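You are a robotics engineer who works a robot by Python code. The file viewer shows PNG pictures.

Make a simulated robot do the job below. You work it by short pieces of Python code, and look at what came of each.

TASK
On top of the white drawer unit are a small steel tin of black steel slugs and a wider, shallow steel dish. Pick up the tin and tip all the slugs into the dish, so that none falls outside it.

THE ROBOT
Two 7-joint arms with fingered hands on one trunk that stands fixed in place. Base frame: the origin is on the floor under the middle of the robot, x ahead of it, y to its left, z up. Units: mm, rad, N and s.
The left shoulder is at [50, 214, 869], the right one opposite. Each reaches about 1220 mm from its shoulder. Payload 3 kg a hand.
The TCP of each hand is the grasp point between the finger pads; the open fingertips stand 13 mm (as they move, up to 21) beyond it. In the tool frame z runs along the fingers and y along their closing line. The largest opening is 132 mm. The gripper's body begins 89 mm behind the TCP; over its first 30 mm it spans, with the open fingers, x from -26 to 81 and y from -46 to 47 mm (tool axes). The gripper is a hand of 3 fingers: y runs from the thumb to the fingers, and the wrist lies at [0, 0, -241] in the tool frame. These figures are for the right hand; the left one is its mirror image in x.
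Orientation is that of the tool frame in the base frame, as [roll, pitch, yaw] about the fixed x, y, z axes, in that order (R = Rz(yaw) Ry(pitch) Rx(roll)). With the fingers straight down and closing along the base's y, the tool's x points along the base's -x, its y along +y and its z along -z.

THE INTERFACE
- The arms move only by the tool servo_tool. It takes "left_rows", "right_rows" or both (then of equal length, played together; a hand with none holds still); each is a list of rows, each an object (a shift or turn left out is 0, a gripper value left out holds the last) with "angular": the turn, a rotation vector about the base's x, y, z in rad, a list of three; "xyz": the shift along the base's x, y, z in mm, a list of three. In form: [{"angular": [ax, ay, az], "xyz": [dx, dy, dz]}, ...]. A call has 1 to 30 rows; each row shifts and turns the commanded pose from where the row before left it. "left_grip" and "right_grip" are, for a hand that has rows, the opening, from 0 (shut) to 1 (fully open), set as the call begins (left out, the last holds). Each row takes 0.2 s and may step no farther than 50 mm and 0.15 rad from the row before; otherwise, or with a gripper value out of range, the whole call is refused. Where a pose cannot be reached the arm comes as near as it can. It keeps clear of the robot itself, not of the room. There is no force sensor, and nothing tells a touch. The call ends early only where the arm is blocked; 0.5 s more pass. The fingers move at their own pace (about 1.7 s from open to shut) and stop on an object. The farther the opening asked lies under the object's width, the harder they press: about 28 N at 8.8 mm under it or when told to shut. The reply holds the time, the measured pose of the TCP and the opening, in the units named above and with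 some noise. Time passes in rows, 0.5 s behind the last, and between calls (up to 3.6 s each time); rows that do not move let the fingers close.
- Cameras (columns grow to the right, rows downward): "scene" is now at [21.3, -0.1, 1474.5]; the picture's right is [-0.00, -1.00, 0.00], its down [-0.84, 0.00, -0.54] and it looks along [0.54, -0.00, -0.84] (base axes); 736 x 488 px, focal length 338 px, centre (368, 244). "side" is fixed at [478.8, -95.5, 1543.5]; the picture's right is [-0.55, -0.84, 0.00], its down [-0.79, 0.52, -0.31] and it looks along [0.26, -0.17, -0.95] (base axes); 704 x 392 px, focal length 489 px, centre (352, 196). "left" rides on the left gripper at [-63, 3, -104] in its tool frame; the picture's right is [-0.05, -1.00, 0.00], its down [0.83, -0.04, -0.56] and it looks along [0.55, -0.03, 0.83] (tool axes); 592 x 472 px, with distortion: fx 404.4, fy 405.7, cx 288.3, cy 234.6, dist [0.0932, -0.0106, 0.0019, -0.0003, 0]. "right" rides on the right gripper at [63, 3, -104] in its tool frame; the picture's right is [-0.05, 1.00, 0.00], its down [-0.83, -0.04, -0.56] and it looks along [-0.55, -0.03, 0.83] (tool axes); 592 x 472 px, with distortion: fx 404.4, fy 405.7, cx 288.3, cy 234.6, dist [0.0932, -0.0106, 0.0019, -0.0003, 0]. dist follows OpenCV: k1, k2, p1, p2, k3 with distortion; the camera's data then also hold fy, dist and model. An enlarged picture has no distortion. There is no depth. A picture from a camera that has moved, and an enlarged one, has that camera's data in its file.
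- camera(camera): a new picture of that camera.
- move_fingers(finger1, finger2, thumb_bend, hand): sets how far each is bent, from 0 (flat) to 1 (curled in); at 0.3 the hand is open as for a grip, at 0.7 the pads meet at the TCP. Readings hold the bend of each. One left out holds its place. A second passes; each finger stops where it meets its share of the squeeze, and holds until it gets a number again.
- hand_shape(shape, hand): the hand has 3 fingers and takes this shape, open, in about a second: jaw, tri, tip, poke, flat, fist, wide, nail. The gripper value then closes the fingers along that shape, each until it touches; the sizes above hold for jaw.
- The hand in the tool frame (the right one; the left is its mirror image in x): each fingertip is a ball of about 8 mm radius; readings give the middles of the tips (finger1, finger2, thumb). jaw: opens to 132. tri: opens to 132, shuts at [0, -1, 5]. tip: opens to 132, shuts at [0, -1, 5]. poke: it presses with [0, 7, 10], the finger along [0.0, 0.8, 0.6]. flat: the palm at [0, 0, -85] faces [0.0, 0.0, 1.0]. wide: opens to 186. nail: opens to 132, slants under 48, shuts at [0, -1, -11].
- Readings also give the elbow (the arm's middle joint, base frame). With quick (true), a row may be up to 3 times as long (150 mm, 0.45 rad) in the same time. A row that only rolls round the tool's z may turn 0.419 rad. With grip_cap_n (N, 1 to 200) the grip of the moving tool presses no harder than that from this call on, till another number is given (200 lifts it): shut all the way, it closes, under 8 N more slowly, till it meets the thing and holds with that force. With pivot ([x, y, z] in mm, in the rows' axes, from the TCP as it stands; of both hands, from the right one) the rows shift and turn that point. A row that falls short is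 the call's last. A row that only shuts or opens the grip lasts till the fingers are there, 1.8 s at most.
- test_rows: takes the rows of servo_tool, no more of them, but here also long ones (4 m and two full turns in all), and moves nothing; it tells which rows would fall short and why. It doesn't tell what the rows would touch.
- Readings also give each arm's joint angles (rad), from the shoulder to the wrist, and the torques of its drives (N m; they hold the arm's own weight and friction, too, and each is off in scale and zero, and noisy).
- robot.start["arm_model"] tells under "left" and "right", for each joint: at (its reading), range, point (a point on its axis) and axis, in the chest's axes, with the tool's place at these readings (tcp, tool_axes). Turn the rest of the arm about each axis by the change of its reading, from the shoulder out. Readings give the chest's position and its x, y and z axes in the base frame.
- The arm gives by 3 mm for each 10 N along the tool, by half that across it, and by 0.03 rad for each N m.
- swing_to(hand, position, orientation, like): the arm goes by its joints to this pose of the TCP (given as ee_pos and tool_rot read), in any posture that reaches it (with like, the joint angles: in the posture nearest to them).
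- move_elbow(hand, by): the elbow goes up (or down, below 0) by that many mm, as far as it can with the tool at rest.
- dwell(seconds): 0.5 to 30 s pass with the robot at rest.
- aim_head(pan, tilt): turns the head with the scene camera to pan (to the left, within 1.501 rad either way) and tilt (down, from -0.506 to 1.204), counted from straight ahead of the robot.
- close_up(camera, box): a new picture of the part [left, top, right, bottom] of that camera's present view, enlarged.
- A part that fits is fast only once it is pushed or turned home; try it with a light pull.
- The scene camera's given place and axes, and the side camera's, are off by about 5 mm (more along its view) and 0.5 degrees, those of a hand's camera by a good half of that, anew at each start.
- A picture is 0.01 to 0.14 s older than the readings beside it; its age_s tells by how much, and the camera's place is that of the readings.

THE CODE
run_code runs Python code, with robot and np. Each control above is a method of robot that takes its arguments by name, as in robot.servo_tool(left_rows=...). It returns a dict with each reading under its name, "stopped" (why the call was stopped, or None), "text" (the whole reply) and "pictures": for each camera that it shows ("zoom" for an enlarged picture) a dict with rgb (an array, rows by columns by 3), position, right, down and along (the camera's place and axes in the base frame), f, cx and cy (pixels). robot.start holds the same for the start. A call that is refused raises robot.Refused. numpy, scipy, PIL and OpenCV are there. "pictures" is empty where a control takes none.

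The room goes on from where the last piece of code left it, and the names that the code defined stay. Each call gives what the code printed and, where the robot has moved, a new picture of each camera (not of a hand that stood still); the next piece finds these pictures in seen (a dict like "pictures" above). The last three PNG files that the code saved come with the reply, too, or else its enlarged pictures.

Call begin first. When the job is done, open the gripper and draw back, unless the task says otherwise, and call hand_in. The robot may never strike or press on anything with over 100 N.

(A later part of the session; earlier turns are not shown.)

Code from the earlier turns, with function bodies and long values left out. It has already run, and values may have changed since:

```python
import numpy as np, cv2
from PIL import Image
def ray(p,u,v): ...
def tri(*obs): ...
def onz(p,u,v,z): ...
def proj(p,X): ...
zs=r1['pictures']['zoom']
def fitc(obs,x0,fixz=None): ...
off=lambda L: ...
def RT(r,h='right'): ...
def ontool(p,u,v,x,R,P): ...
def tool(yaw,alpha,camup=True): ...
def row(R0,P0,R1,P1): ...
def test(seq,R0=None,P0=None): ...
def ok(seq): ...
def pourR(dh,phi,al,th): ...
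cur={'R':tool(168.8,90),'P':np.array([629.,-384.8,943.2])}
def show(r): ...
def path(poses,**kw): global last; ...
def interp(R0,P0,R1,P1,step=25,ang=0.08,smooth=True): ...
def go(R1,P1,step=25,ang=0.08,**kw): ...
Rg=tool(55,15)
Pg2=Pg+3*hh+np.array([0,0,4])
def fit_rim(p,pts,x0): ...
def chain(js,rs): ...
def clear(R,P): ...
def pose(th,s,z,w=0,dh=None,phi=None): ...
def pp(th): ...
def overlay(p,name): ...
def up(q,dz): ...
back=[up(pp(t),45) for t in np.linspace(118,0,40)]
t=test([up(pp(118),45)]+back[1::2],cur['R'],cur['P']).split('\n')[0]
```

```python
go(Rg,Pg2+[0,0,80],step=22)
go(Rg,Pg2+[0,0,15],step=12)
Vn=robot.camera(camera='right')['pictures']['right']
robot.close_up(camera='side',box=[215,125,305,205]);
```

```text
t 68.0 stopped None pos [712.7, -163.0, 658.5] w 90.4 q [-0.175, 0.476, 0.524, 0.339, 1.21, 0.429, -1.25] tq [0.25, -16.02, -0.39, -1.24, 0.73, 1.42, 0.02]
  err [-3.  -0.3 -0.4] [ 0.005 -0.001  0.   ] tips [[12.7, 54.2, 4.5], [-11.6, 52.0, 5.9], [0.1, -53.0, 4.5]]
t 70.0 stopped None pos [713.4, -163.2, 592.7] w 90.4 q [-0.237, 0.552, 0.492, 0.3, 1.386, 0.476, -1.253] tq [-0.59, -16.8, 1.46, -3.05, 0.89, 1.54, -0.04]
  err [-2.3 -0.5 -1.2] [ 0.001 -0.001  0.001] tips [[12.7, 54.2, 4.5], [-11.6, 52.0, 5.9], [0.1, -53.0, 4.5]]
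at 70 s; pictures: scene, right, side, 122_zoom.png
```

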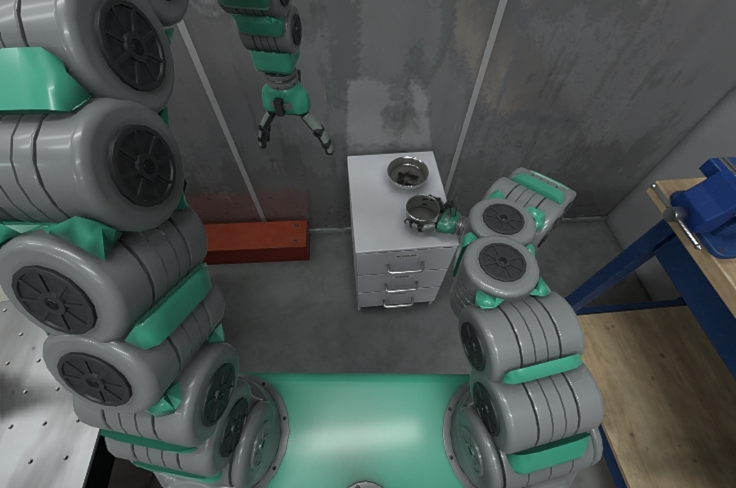

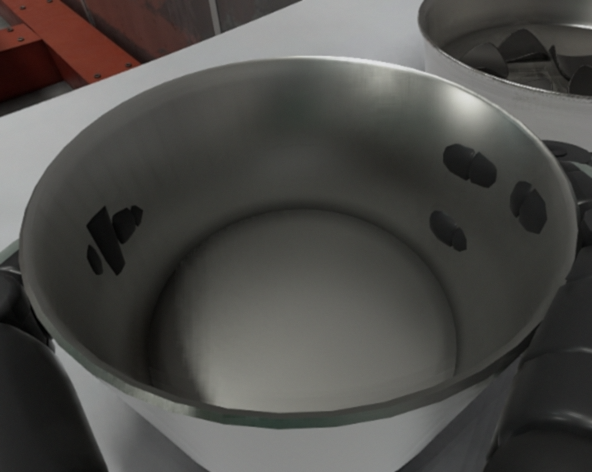

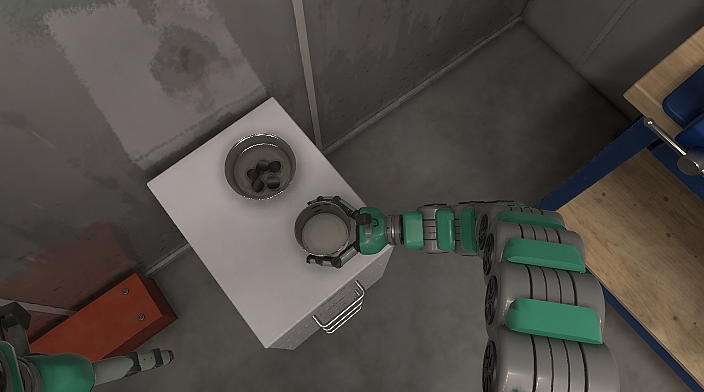

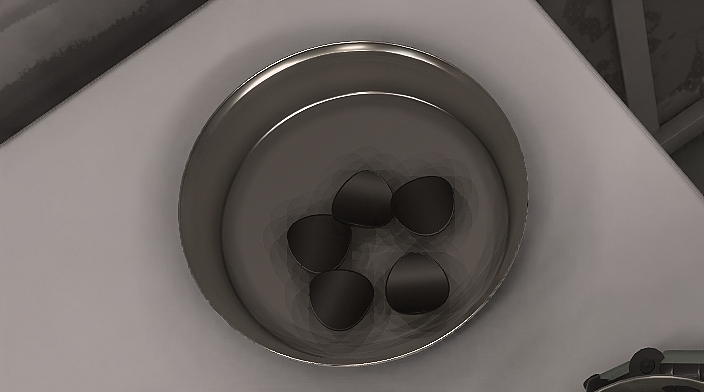

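```python
go(Rg,Pg2+[0,0,3],step=4)
go(Rg,Pg2+[0,0,-1],step=1.5)
path([(cur['R'],cur['P'])]*5,right_grip=0.82)
path([(cur['R'],cur['P'])]*5,right_grip=1.0)
```

```text
t 71.5 stopped None pos [714.5, -162.7, 581.4] w 90.4 q [-0.241, 0.564, 0.482, 0.293, 1.417, 0.483, -1.25] tq [-0.29, -14.81, 1.64, -3.02, 0.72, 1.45, -0.03]
  err [-1.2  0.  -0.5] [-0.001 -0.001 -0.001] tips [[12.7, 54.2, 4.5], [-11.6, 52.0, 5.9], [0.1, -53.0, 4.5]]
t 72.6 stopped None pos [714.9, -162.0, 578.6] w 90.3 q [-0.243, 0.567, 0.48, 0.291, 1.428, 0.487, -1.251] tq [0.09, -9.89, 2.16, -1.12, 0.68, -1.99, 0.0]
  err [-0.8  0.7  0.7] [ 0.003 -0.004 -0.001] tips [[12.7, 54.2, 4.5], [-11.6, 52.0, 5.9], [0.1, -53.0, 4.5]]
t 74.7 stopped None pos [713.2, -163.0, 578.4] w 107.8 q [-0.243, 0.567, 0.478, 0.291, 1.428, 0.485, -1.25] tq [-0.31, -13.65, 1.64, -2.0, 0.7, 0.94, 0.0]
  err [-2.5 -0.3  0.5] [ 0.    -0.001 -0.   ] tips [[11.7, 62.9, 5.1], [-12.5, 63.1, 4.3], [0.0, -62.8, 4.1]]
t 76.3 stopped None pos [713.2, -163.0, 578.3] w 130.9 q [-0.243, 0.567, 0.478, 0.291, 1.428, 0.485, -1.25] tq [-0.34, -13.95, 1.63, -1.99, 0.71, 0.91, -0.02]
  err [-2.5 -0.3  0.4] [ 0.    -0.001 -0.   ] tips [[12.3, 73.2, 5.1], [-11.7, 73.7, 5.5], [0.6, -74.9, 4.3]]
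at 76 s; pictures: scene, right, side
```

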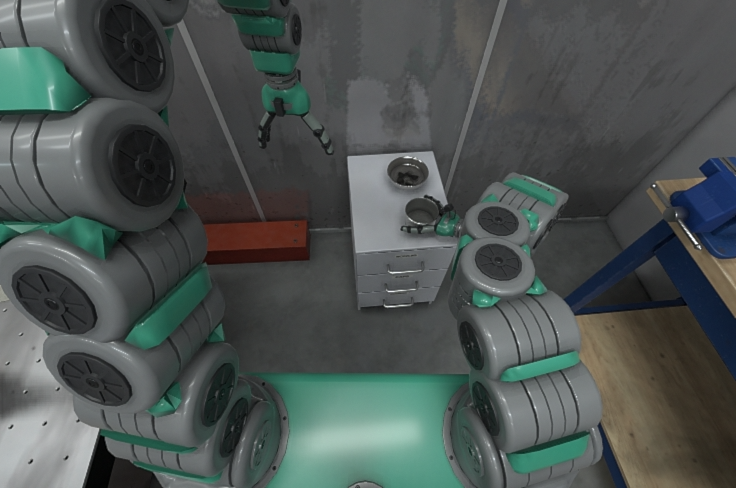

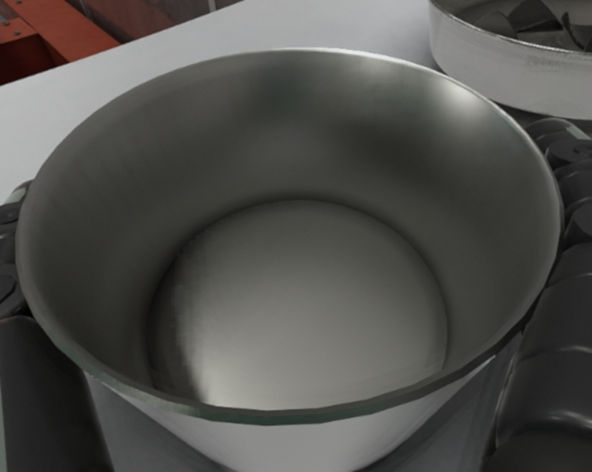

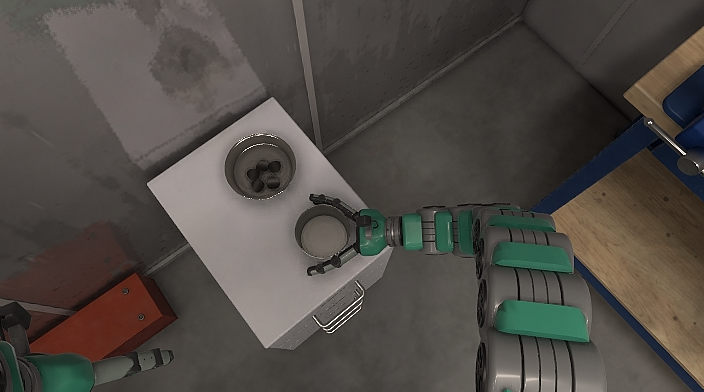

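```python
go(Rg,Pg2-110*Rg[:,2],step=15)
go(tool(55,40),[610,-330,780],step=30)
robot.dwell(seconds=1.5)
f1=robot.close_up(camera='side',box=[200,110,380,290])['pictures']['zoom']
f2=robot.close_up(camera='scene',box=[340,135,470,265])['pictures']['zoom']
Image.fromarray(np.vstack([zs['rgb'],f1['rgb']])).save('before_after.png')
Image.fromarray(f2['rgb']).save('final_scene.png')
```

```text
t 79.1 stopped None pos [653.9, -250.0, 607.9] w 130.9 q [0.016, 0.524, 0.49, 0.326, 1.131, 0.471, -1.319] tq [-0.08, -13.57, 0.4, -0.95, 0.53, 0.75, 0.03]
  err [-0.8 -0.3  0.5] [-0.001 -0.001  0.001] tips [[12.3, 73.2, 5.1], [-11.7, 73.7, 5.5], [0.6, -74.9, 4.3]]
t 81.5 stopped None pos [607.5, -328.2, 778.7] w 130.9 q [0.463, 0.279, 0.295, 0.464, 0.7, 0.251, -0.871] tq [-0.36, -15.6, -0.97, -1.64, 0.83, 0.39, 0.01]
  err [-2.5  1.8 -1.3] [ 0.006  0.    -0.001] tips [[12.3, 73.2, 5.1], [-11.7, 73.7, 5.5], [0.6, -74.9, 4.3]]
at 83 s; pictures: scene, right, side, before_after.png, final_scene.png
```

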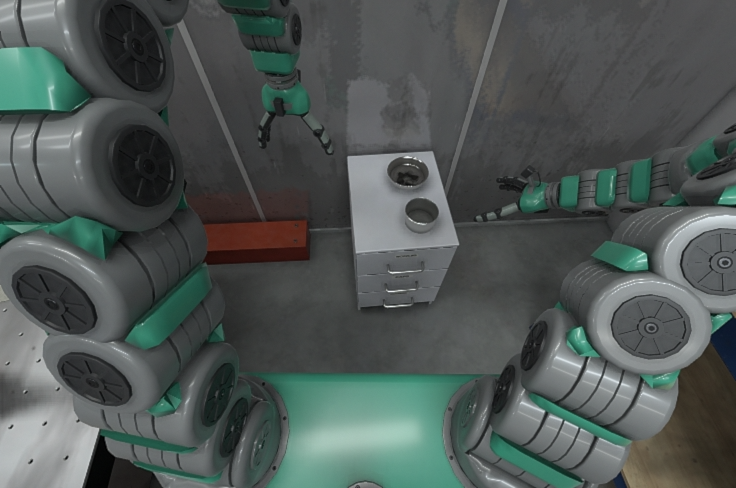

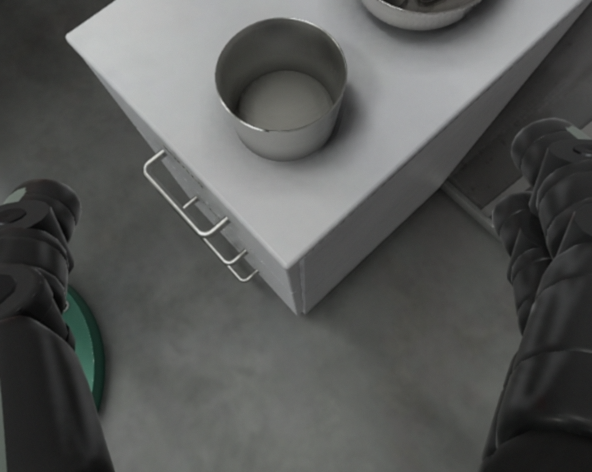

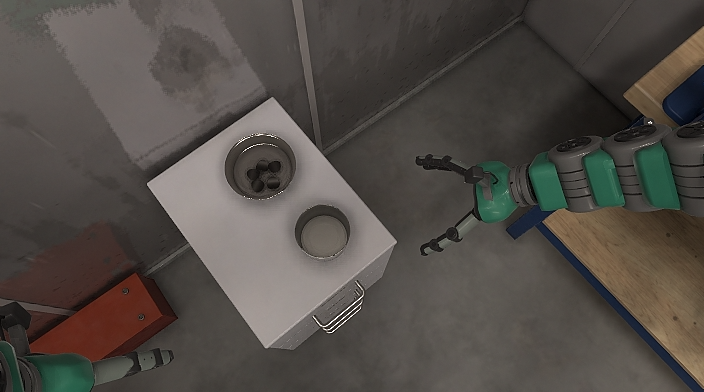

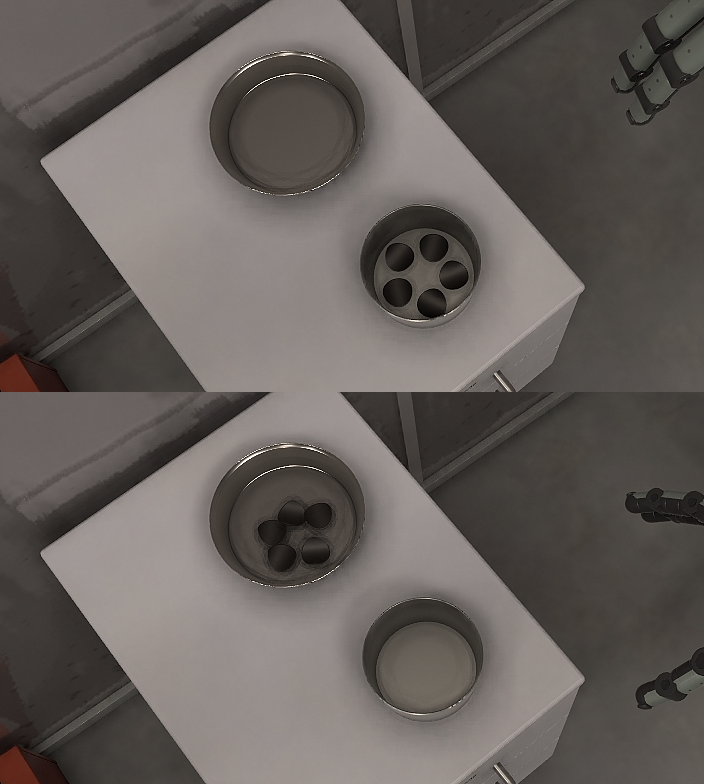

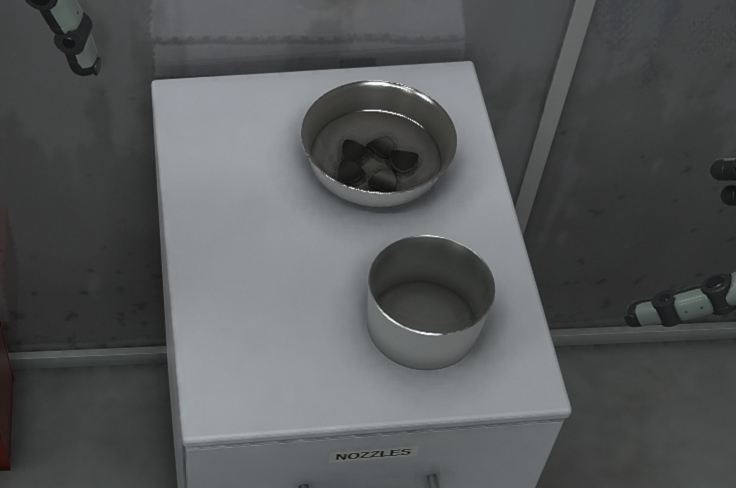

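Request:
hand_in()

```text
Handed in.
```

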